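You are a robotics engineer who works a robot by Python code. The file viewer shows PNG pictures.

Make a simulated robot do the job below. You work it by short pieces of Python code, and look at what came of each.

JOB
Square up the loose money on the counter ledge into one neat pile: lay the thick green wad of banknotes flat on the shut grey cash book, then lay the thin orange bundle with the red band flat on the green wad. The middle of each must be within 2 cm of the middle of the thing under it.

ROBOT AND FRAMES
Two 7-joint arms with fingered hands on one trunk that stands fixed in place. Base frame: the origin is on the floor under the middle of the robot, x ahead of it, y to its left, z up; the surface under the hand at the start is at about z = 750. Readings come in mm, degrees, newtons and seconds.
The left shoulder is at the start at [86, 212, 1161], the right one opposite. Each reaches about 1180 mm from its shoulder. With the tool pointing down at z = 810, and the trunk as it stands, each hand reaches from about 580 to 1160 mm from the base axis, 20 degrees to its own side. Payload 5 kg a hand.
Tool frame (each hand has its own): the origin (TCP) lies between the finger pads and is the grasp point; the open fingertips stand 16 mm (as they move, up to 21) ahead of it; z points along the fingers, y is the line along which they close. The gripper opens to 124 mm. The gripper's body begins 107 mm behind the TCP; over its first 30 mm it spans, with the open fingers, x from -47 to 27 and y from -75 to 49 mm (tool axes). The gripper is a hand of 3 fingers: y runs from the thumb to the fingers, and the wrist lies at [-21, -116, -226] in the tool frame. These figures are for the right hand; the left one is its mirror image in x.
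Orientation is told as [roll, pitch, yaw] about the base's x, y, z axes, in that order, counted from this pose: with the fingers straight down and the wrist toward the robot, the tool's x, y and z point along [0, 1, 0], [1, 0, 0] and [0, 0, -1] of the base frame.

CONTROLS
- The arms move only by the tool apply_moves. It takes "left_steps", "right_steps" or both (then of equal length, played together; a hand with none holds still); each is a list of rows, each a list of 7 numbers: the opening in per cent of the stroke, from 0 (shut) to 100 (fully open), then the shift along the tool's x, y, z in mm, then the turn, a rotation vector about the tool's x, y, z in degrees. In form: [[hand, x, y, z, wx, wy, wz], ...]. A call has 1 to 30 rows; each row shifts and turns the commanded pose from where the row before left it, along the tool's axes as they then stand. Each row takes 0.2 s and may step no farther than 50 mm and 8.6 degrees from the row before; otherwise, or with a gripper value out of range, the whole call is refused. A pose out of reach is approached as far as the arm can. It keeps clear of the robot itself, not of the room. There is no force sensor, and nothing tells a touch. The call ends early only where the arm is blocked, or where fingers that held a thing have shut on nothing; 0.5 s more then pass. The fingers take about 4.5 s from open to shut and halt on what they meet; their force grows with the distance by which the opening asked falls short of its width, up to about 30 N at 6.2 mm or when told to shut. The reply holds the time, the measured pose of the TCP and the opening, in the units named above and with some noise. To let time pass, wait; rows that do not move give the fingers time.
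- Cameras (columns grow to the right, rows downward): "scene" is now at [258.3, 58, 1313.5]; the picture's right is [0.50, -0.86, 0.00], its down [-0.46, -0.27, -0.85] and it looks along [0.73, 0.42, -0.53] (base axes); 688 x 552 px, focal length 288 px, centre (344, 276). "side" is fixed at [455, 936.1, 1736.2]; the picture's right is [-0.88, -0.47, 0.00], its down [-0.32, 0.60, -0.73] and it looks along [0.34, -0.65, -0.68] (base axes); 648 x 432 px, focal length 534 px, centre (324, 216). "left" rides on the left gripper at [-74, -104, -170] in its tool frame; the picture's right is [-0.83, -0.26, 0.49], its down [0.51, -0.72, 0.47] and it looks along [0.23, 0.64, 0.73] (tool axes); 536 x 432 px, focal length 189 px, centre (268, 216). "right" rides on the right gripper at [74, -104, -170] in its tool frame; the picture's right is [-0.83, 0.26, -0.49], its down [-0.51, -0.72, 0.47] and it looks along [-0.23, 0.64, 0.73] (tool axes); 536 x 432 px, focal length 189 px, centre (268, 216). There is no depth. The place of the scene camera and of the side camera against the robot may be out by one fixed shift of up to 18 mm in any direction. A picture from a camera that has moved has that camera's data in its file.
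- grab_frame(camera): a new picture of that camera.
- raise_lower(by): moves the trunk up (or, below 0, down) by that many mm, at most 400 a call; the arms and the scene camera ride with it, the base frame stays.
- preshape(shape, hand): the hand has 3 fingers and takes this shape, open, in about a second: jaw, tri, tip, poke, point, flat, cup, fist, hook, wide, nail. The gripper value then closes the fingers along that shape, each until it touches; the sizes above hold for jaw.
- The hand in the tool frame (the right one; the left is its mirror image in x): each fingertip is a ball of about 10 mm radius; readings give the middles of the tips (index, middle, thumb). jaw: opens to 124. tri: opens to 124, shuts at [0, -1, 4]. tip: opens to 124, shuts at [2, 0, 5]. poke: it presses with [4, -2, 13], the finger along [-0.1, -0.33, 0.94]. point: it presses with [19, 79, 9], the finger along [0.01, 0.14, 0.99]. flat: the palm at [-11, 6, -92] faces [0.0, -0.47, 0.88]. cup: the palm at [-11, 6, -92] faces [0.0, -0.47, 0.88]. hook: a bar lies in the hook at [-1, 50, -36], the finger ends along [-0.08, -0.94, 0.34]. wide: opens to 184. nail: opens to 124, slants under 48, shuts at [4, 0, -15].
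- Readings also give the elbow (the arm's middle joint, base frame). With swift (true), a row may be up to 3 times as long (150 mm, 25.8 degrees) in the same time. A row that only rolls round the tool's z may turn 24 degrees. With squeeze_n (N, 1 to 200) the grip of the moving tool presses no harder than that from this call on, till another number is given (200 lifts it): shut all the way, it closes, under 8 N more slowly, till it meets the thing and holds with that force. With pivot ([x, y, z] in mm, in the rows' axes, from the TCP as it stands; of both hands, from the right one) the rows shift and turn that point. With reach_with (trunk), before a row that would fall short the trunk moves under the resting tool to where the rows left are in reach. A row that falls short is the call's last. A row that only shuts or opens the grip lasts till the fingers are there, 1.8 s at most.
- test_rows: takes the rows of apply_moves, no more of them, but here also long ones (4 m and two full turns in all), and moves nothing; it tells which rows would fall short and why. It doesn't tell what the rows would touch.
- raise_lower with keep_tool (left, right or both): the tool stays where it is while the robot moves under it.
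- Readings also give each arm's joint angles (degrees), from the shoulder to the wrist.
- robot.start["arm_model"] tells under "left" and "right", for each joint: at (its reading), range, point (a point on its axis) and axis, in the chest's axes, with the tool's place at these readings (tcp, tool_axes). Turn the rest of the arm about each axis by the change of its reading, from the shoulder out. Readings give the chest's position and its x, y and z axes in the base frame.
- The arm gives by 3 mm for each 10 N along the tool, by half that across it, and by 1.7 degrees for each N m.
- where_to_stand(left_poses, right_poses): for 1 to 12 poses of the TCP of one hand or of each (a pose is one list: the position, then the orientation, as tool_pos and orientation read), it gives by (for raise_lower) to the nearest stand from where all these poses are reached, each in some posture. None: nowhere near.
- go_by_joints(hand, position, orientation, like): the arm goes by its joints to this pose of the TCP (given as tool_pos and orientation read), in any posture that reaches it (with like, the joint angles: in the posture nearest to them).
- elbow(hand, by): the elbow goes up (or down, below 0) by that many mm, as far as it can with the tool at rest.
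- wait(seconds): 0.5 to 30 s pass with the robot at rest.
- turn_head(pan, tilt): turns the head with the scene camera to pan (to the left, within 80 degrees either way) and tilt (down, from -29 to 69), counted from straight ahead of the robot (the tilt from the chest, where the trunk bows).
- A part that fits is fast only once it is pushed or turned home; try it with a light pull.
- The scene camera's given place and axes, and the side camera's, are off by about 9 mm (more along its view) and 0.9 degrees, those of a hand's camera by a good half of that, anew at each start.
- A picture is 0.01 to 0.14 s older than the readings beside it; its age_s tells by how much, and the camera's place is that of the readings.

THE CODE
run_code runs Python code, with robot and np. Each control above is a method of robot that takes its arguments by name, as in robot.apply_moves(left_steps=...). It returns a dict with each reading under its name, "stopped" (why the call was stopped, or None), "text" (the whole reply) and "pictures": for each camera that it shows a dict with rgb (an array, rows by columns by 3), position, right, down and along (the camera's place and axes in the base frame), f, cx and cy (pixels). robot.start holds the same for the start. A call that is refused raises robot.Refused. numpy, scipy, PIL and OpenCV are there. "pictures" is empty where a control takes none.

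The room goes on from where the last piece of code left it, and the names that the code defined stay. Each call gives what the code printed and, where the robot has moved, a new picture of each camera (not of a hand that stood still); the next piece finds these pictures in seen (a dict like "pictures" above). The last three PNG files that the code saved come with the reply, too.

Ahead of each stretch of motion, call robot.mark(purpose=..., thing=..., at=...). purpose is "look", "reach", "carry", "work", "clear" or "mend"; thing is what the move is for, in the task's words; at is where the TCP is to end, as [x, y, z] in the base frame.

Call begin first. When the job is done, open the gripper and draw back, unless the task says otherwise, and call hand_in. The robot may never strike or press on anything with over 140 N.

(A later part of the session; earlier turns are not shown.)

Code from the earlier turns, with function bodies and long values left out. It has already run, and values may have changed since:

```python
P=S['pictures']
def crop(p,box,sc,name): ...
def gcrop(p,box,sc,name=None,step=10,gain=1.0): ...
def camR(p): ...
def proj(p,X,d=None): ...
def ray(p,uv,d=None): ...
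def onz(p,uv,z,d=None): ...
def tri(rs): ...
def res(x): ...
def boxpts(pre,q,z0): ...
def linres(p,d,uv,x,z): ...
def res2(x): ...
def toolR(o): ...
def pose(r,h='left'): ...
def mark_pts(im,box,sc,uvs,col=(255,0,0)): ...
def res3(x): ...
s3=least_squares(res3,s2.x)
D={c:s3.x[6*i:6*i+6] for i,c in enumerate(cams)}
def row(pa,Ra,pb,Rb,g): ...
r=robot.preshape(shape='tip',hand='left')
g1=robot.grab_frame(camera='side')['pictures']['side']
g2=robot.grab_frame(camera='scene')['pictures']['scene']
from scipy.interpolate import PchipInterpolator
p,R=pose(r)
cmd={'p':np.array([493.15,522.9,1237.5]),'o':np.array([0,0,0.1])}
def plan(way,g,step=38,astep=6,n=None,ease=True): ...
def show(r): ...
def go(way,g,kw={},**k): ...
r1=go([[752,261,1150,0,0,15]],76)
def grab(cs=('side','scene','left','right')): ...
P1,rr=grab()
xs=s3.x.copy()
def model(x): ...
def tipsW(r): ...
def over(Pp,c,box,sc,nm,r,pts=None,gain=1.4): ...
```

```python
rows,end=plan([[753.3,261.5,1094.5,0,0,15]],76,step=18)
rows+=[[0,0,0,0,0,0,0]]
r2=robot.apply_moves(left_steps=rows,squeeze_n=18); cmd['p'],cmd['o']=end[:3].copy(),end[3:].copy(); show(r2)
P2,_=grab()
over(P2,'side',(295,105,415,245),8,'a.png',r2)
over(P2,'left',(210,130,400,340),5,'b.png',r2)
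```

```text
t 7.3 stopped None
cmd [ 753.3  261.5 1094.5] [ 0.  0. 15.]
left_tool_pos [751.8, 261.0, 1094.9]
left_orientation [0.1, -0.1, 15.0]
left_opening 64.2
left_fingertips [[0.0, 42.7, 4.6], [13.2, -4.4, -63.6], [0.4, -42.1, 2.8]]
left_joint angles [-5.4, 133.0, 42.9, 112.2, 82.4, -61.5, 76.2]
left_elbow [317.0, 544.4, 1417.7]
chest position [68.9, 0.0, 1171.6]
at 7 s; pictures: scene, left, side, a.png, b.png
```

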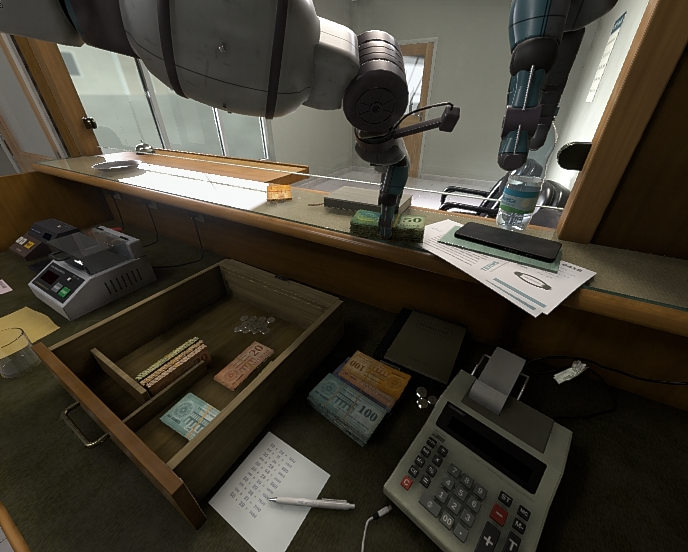

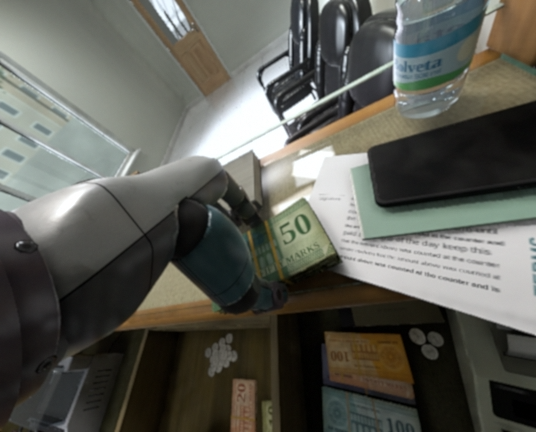

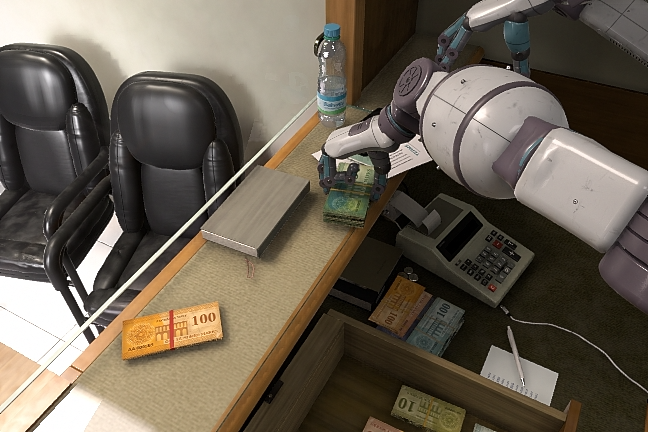

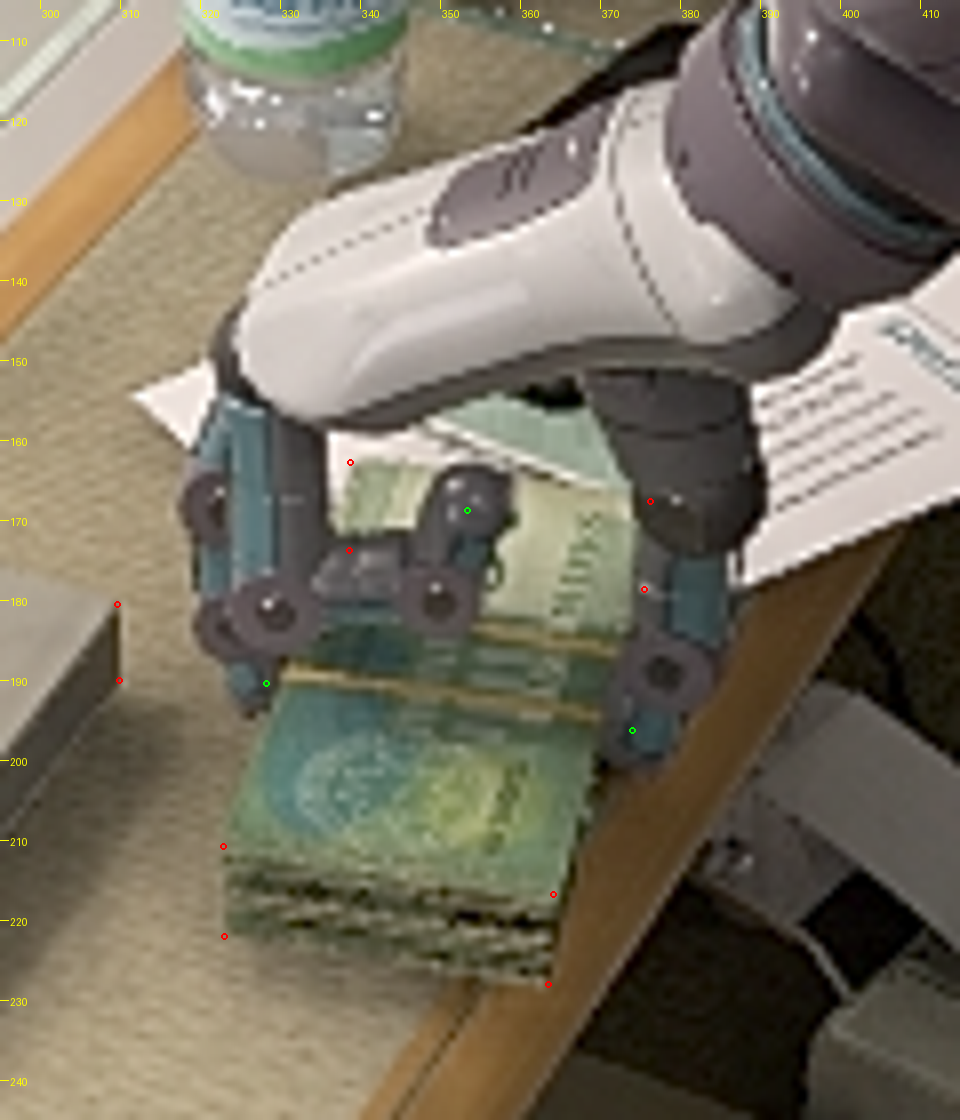

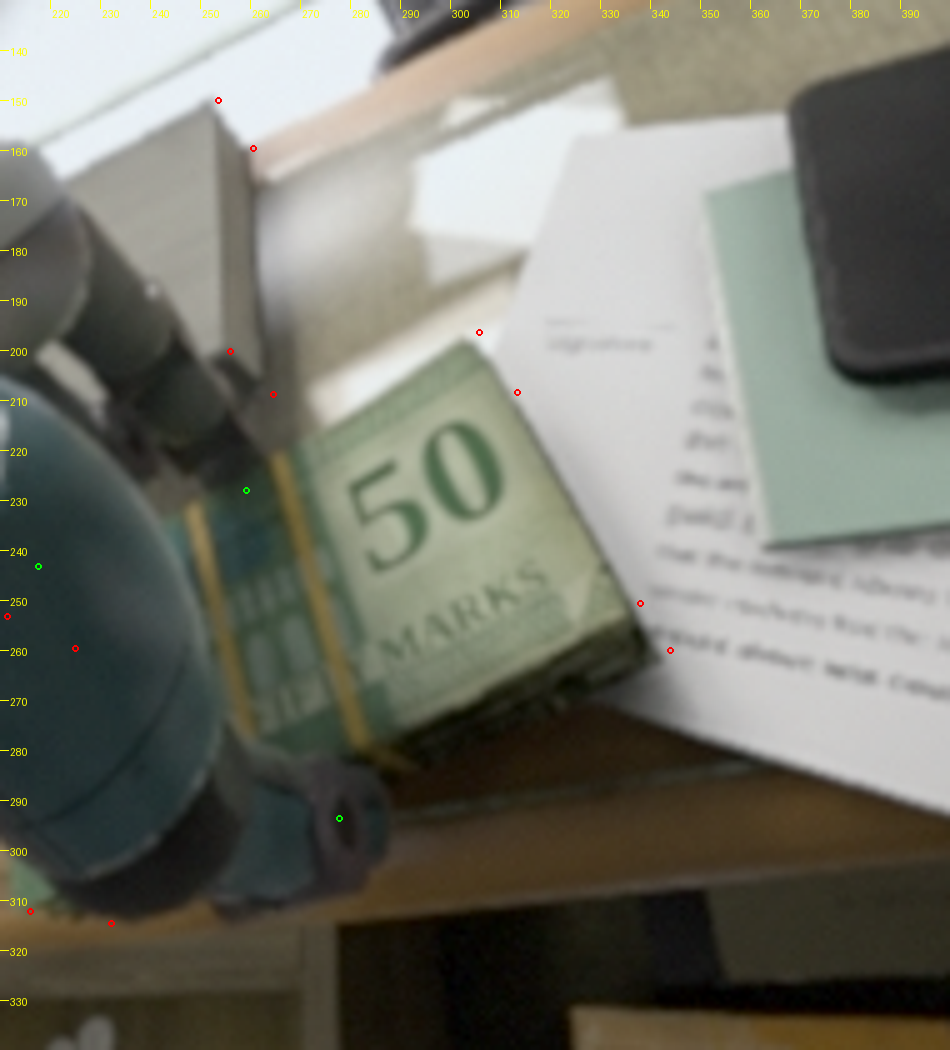

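```python
p,R=pose(r2)
def intool(Pp,c,uv,tx,r):
    p,R=pose(r); cc,v=ray(Pp[c],uv,D[c]); ct,vt=R.T@(cc-p),R.T@v; return ct+vt*(tx-ct[0])/vt[0]
for nm,uv,tx in (('idx PIP centre',(322.5,168.7),2),('idx PIP outer',(317.3,168.5),2),('idx DIP outer',(319,183),6),('mid MCP outer',(321.7,149),18),('mid PIP outer',(323.7,181),28)):
    print(nm,intool(P2,'side',uv,tx,r2))
# glass edge: both borders of the white strip in the side view
g=P['side']['rgb'].astype(float).mean(2)
for v in (200,215,250,270,300):
    u0=int(190+(221.6-v)*1.01); prof=g[v,u0-10:u0+11]; th=(prof.max()+np.median(prof))/2; idx=np.where(prof>th)[0]
    a,b=idx[0],idx[-1]; ua=u0-10+a+.5-(prof[a]-th)/(prof[a]-prof[a-1]); ub=u0-10+b+.5+(prof[b]-th)/(prof[b]-prof[b+1])
    print(v,onz(P['side'],(ua,v+.5),xs[44],D['side']),onz(P['side'],(ub,v+.5),xs[44],D['side']))
gl=[[xs[43],y,xs[44]] for y in range(-40,400,30)]
over(P2,'left',(200,20,500,180),4,'a.png',r2,pts=gl)
over(P1,'left',(200,20,500,190),4,'b.png',r1,pts=gl)
over(P2,'side',(280,0,440,140),6,'c.png',r2,pts=gl)
```

```text
idx PIP centre [  2.   52.6 -45.9]
idx PIP outer [  2.   62.1 -44.8]
idx DIP outer [  6.   58.5 -15.3]
mid MCP outer [  18.    49.9 -100.5]
mid PIP outer [ 28.   44.6 -40. ]
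200 [ 952.4  414.4 1113.8] [ 944.5  410.4 1113.8]
215 [ 952.1  457.1 1113.8] [ 944.1  453.  1113.8]
250 [ 952.2  547.8 1113.8] [ 944.1  543.7 1113.8]
270 [ 952.   594.4 1113.8] [ 943.8  590.2 1113.8]
300 [ 952.2  658.7 1113.8] [ 944.2  654.6 1113.8]
at 7 s; pictures: a.png, b.png, c.png
```

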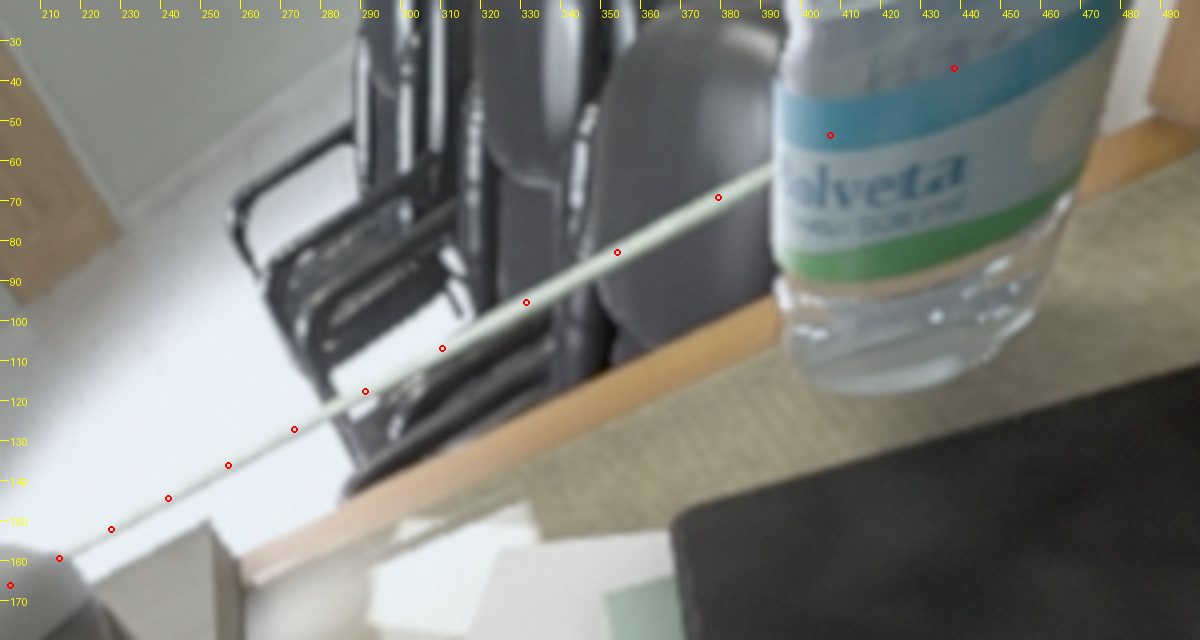

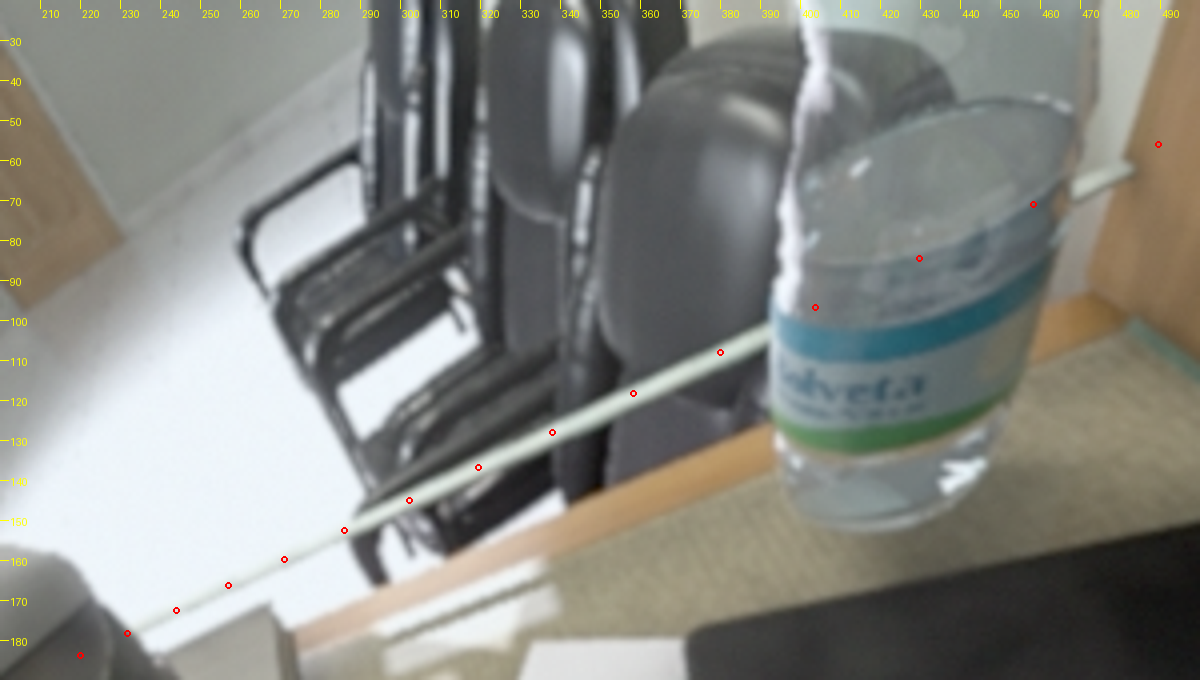

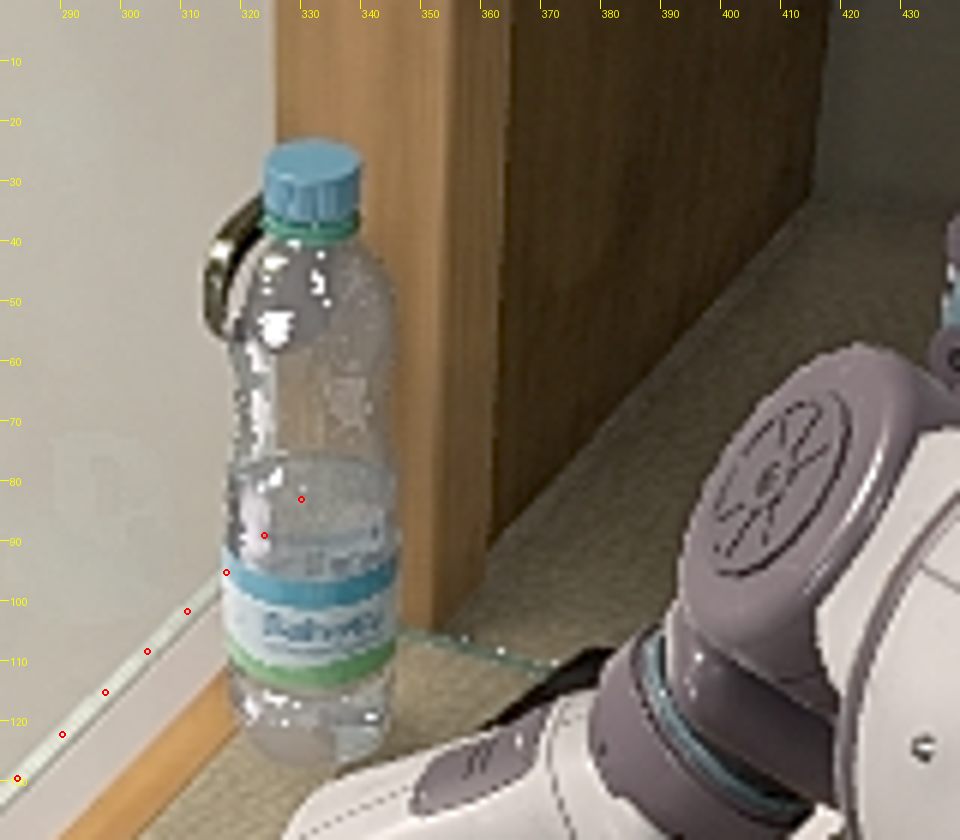

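```python
robot.mark(purpose='carry',thing='thick green wad of banknotes',at=[877,369,1118])
r3=go([[753.3,261.5,1122,0,0,15],[785,289,1143,0,0,12],[855,351,1143,0,0,4.5],[876,369.5,1131,0,0,2.6]],0,step=24)
P3,_=grab()
def held(ra,rb,pts):
    pa,Ra=pose(ra); pb,Rb=pose(rb); return pb+(np.array(pts)-pa)@Ra@Rb.T
M=model(xs); gp=[v for k,v in M.items() if k[0]=='g']; bp=[v for k,v in M.items() if k[0]=='b']
pts=list(held(r2,r3,gp))+bp
over(P3,'side',(185,110,345,270),7,'a.png',r3,pts)
over(P3,'left',(170,130,400,340),5,'b.png',r3,pts)
over(P3,'scene',(310,140,430,220),10,'c.png',r3,pts)
```

```text
t 10.0 stopped None
cmd [ 876.   369.5 1131. ] [0.  0.  2.6]
left_tool_pos [875.8, 366.7, 1130.5]
left_orientation [0.1, -0.1, 2.3]
left_opening 64.3
left_fingertips [[0.0, 42.7, 4.6], [13.0, -3.2, -70.8], [0.4, -42.1, 2.8]]
left_joint angles [-14.0, 131.9, 47.2, 86.2, 97.0, -53.4, 36.3]
left_elbow [348.1, 549.3, 1378.5]
chest position [69.0, 0.0, 1171.5]
at 10 s; pictures: scene, left, side, a.png, b.png, c.png
```

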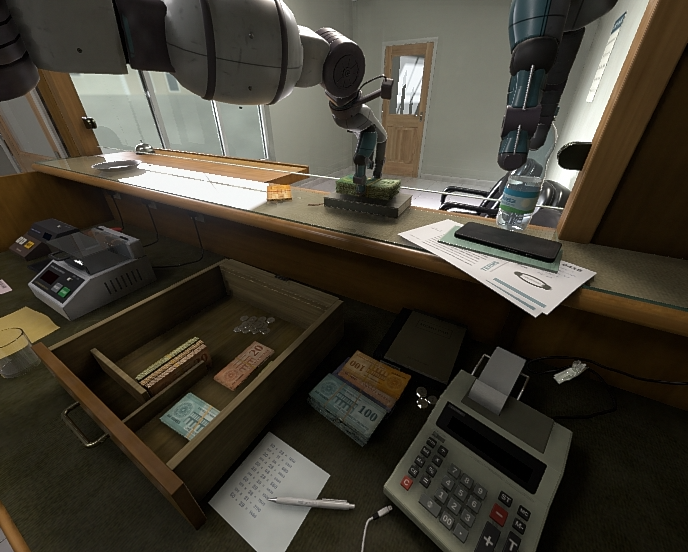

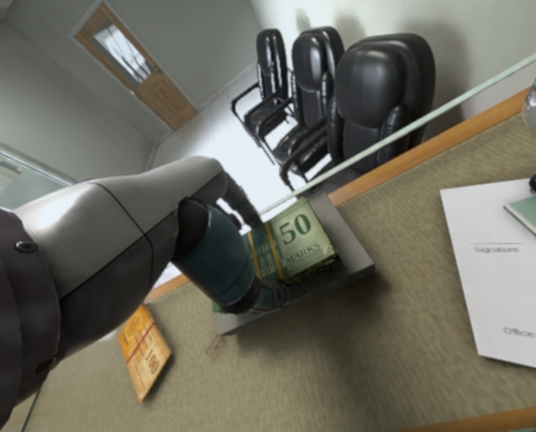

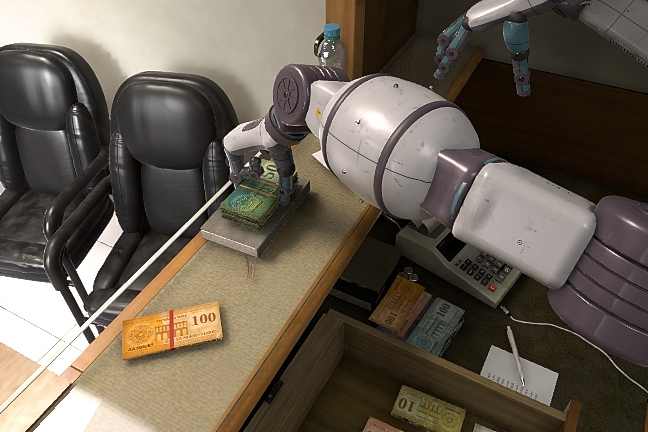

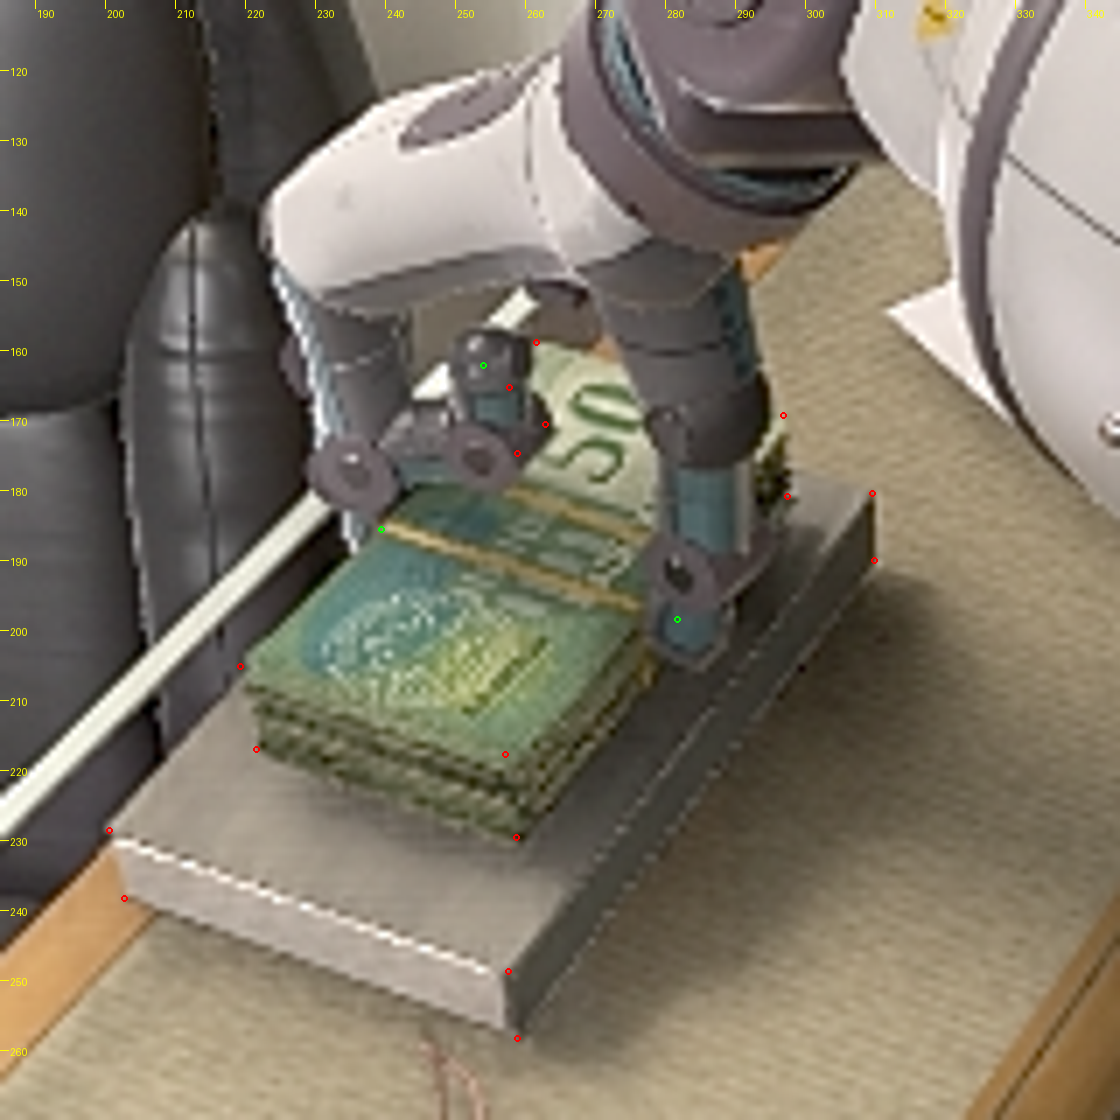

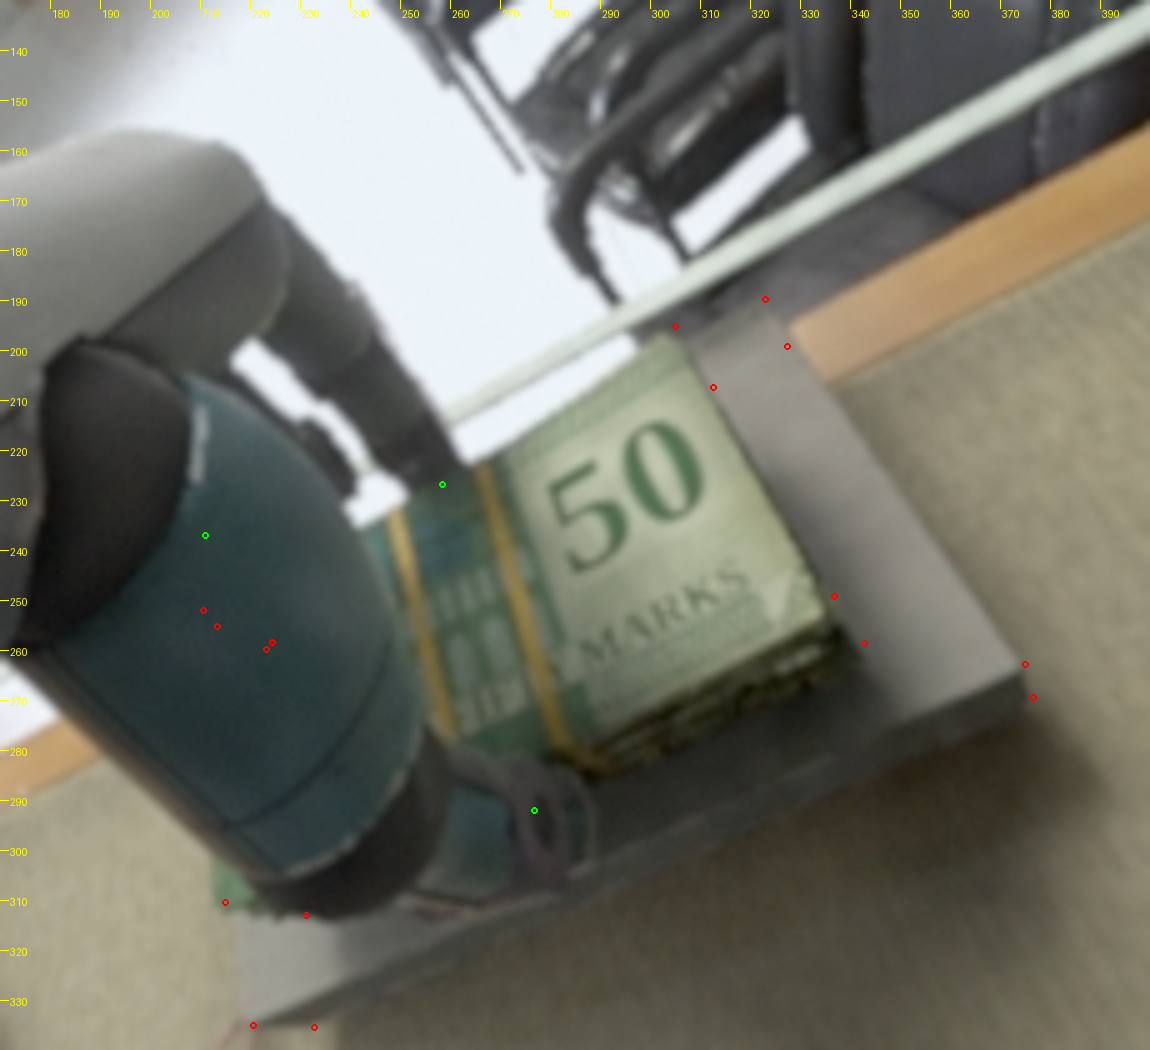

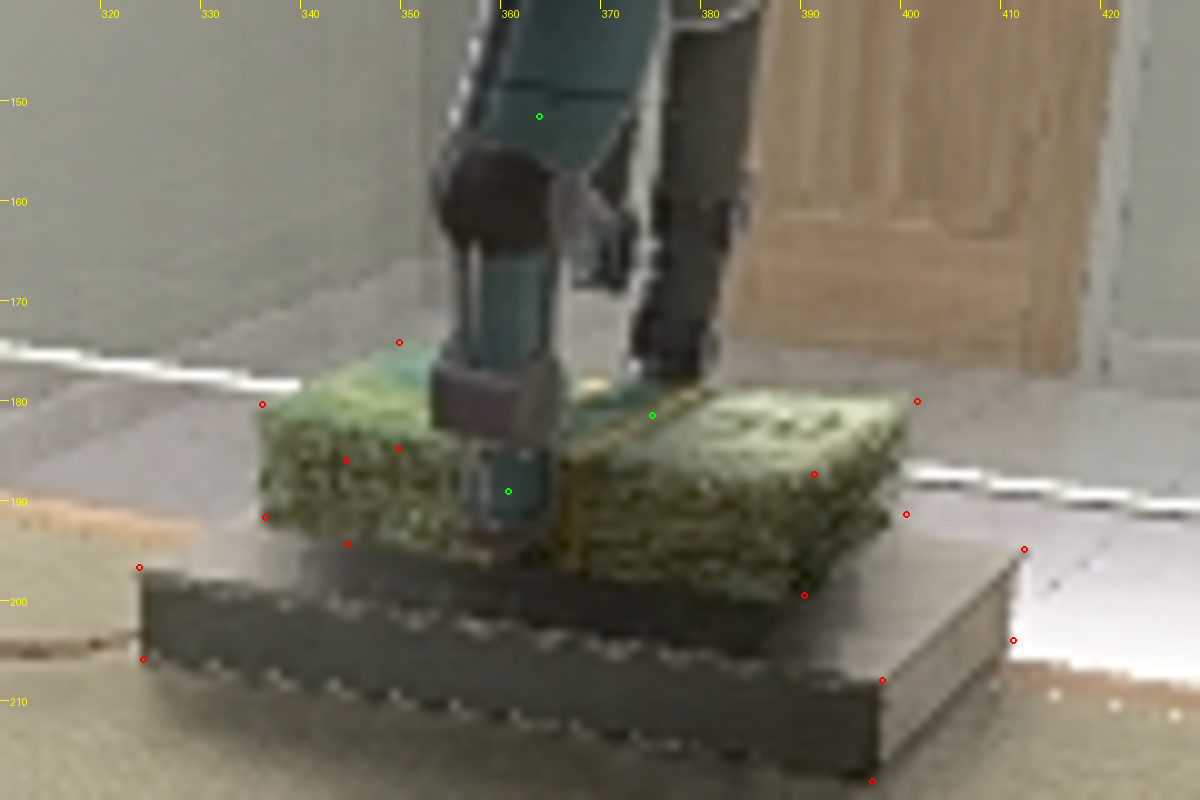

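```python
r4=go([[877,371,1117.8,0,0,2.8]],0,step=6)
robot.mark(purpose='clear',thing='thick green wad of banknotes',at=[875,371,1155])
r5=robot.apply_moves(left_steps=[[64,0,0,0,0,0,0]]); show(r5)
P5,_=grab()
pts=list(held(r2,r4,gp))+bp
over(P5,'side',(185,110,345,270),7,'a.png',r5,pts)
over(P5,'left',(170,130,400,340),5,'b.png',r5,pts)
over(P5,'left',(90,285,190,415),9,'c.png',r5)
```

```text
t 10.9 stopped None
cmd [ 877.   371.  1117.8] [0.  0.  2.8]
left_tool_pos [876.5, 368.5, 1120.4]
left_orientation [-0.1, -0.2, 2.5]
left_opening 63.9
left_fingertips [[0.0, 42.7, 4.6], [13.0, -3.2, -70.8], [0.4, -42.1, 2.8]]
left_joint angles [-14.7, 131.8, 46.8, 86.4, 96.4, -52.5, 36.7]
left_elbow [350.7, 552.7, 1373.5]
chest position [68.5, -0.1, 1171.6]
t 12.4 stopped None
cmd [ 877.   371.  1117.8] [0.  0.  2.8]
left_tool_pos [877.0, 370.6, 1117.5]
left_orientation [-0.1, -0.2, 2.5]
left_opening 78.6
left_fingertips [[0.3, 48.4, 5.3], [13.3, -3.7, -57.7], [0.6, -51.1, 2.4]]
left_joint angles [-14.7, 131.7, 46.7, 86.5, 96.2, -52.3, 36.9]
left_elbow [350.7, 552.7, 1373.5]
chest position [68.9, 0.0, 1171.6]
at 12 s; pictures: scene, left, side, a.png, b.png, c.png
```

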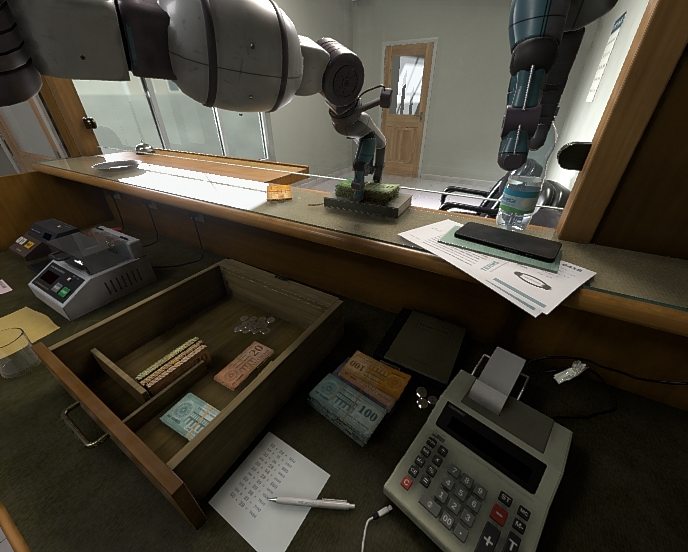

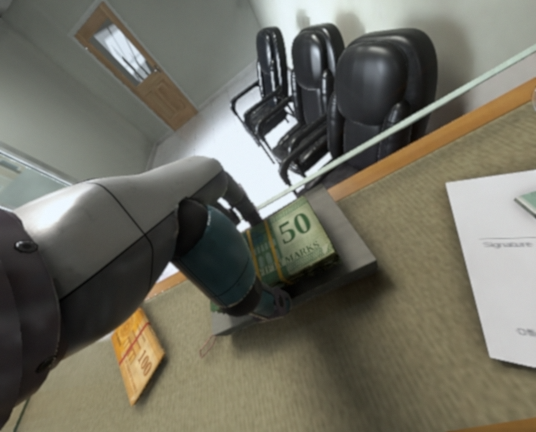

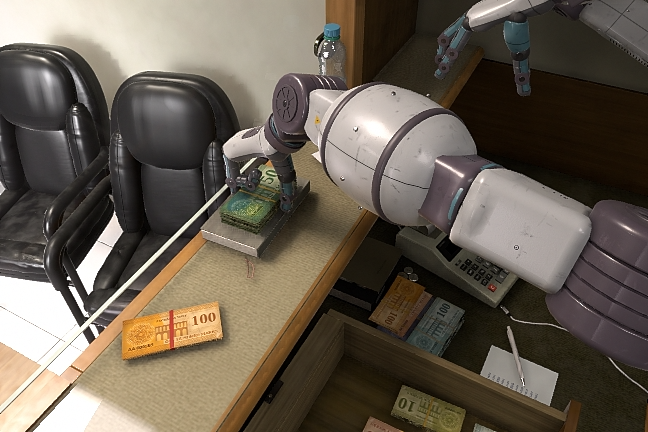

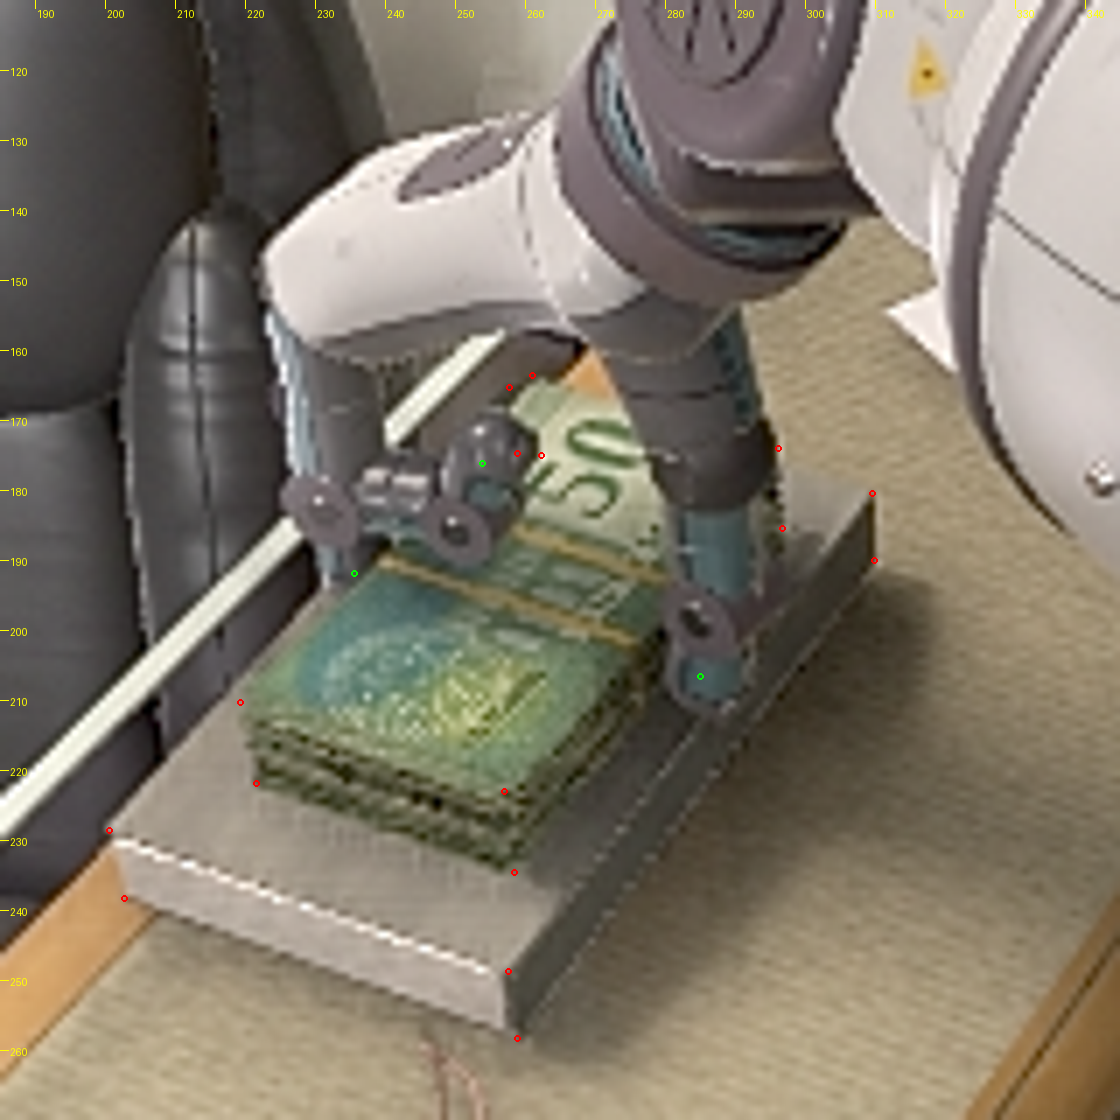

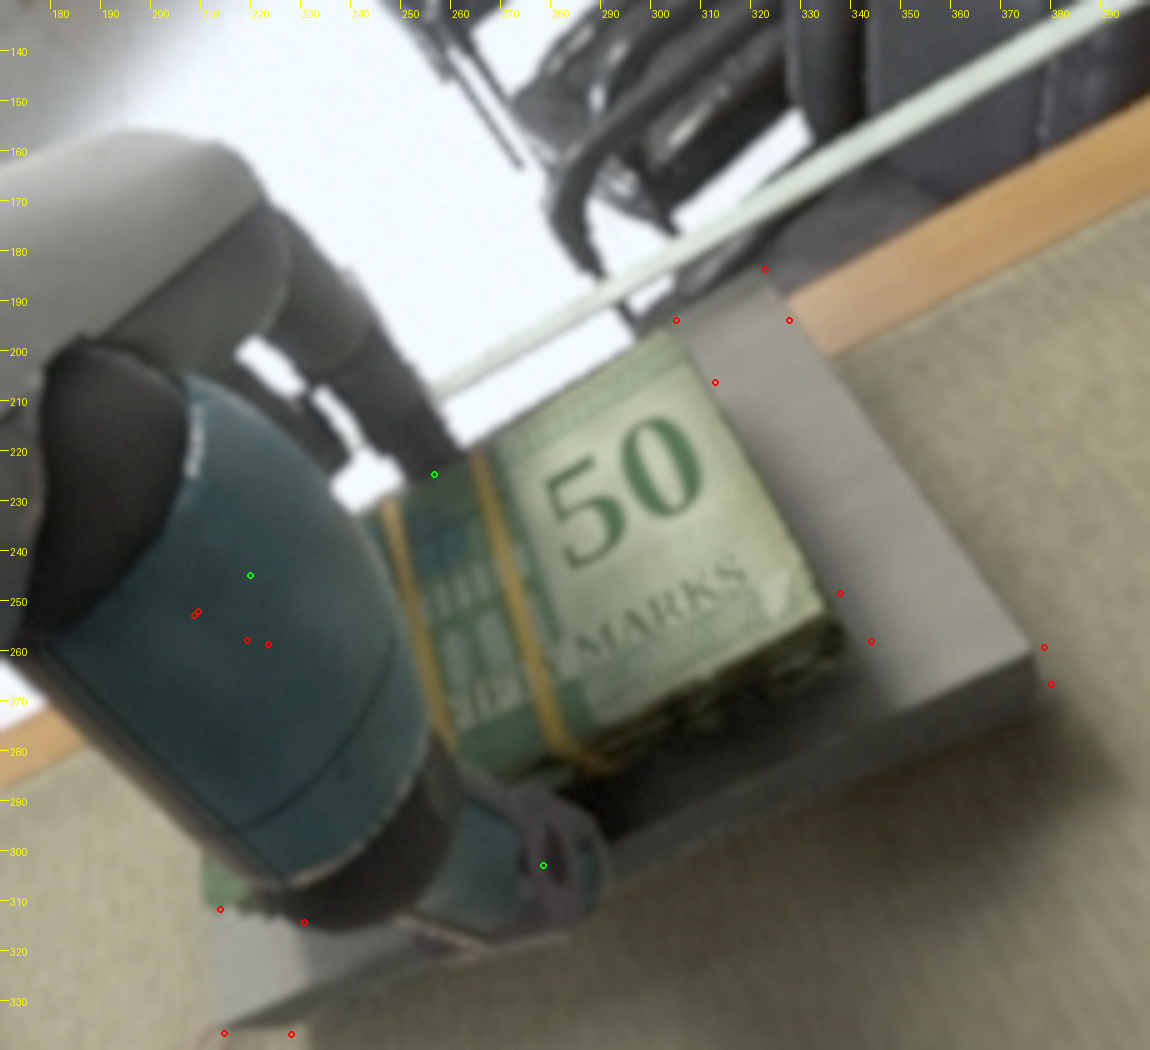

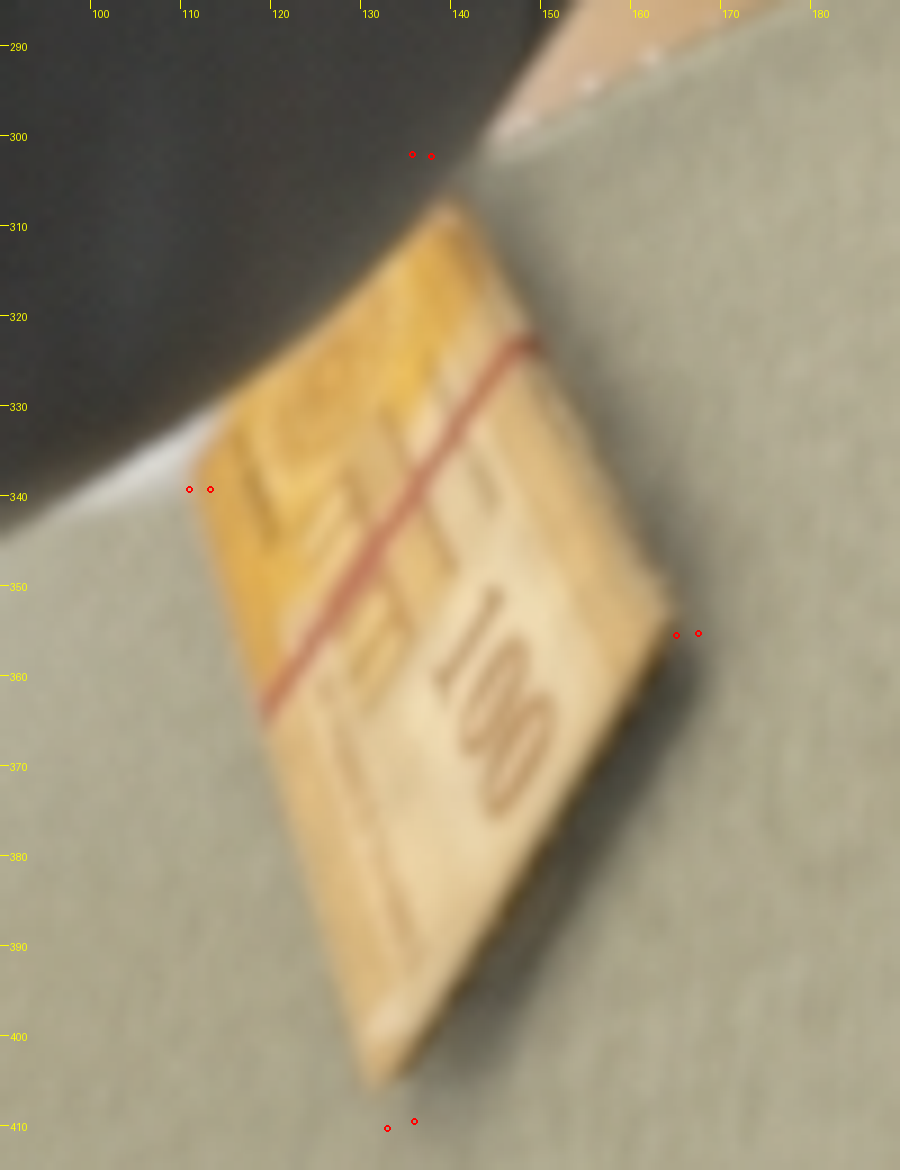

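```python
way=[[876.5,371,1146,0,0,2.8],[866,395,1165,0,0,-2],[852,520,1155,0,0,-27],[856,620,1132,0,0,-45],[858,638.5,1112,0,0,-47.6]]
rows,end=plan(way,66,step=30,astep=6)
for i in range(3): rows[i][0]=64
for w in rows[3:]: w[0]=68
print(np.array(rows)); t=robot.test_rows(left_steps=rows)['text']; print(t)
if 'every row' in t:
    robot.mark(purpose='reach',thing='thin orange bundle with the red band',at=[858,638,1088])
    r6=robot.apply_moves(left_steps=rows); cmd['p'],cmd['o']=end[:3].copy(),end[3:].copy(); show(r6)
    P6,_=grab()
    over(P6,'side',(95,230,265,390),7,'a.png',r6)
    over(P6,'left',(190,170,380,340),6,'b.png',r6)
    over(P6,'right',(0,0,230,180),6,'c.png',r6)
```

```text
[[ 64.    0.   -0.1 -13.3   0.    0.    0. ]
 [ 64.    0.   -0.4 -15.2   0.    0.    0. ]
 [ 64.   13.9  -6.2 -15.4   0.    0.    2.7]
 [ 68.   21.8  -6.   -3.1   0.    0.    4.4]
 [ 68.   24.9  -6.3   1.2   0.    0.    5.1]
 [ 68.   28.   -8.5   2.3   0.    0.    5.9]
 [ 68.   28.8 -10.6   3.1   0.    0.    6.1]
 [ 68.   27.3 -11.7   3.4   0.    0.    5.7]
 [ 68.   26.  -12.8   3.9   0.    0.    5.5]
 [ 68.   23.9 -14.    5.1   0.    0.    5.1]
 [ 68.   19.4 -13.4   6.3   0.    0.    4.2]
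 [ 68.   14.1 -11.1   7.1   0.    0.    2.9]
 [ 68.    9.3  -7.7  10.4   0.    0.    1.8]
 [ 68.    5.8  -4.8  10.1   0.    0.    1. ]]
every row is in reach
left fingertips at the last pose, as now bent (base frame): [[891.0, 601.0, 1108.0], [865.0, 649.0, 1171.0], [824.0, 675.0, 1110.0]]
t 15.8 stopped None
cmd [ 858.   638.5 1112. ] [  0.    0.  -47.6]
left_tool_pos [856.7, 638.7, 1112.5]
left_orientation [-0.1, -0.1, -47.7]
left_opening 82.7
left_fingertips [[-0.1, 51.9, 4.8], [13.3, -4.3, -57.4], [0.4, -53.4, 3.0]]
left_joint angles [-36.0, 129.3, 66.8, 33.3, 136.6, -83.1, -66.7]
left_elbow [394.2, 560.5, 1269.9]
chest position [68.6, -0.1, 1171.6]
at 16 s; pictures: scene, left, side, a.png, b.png, c.png
```

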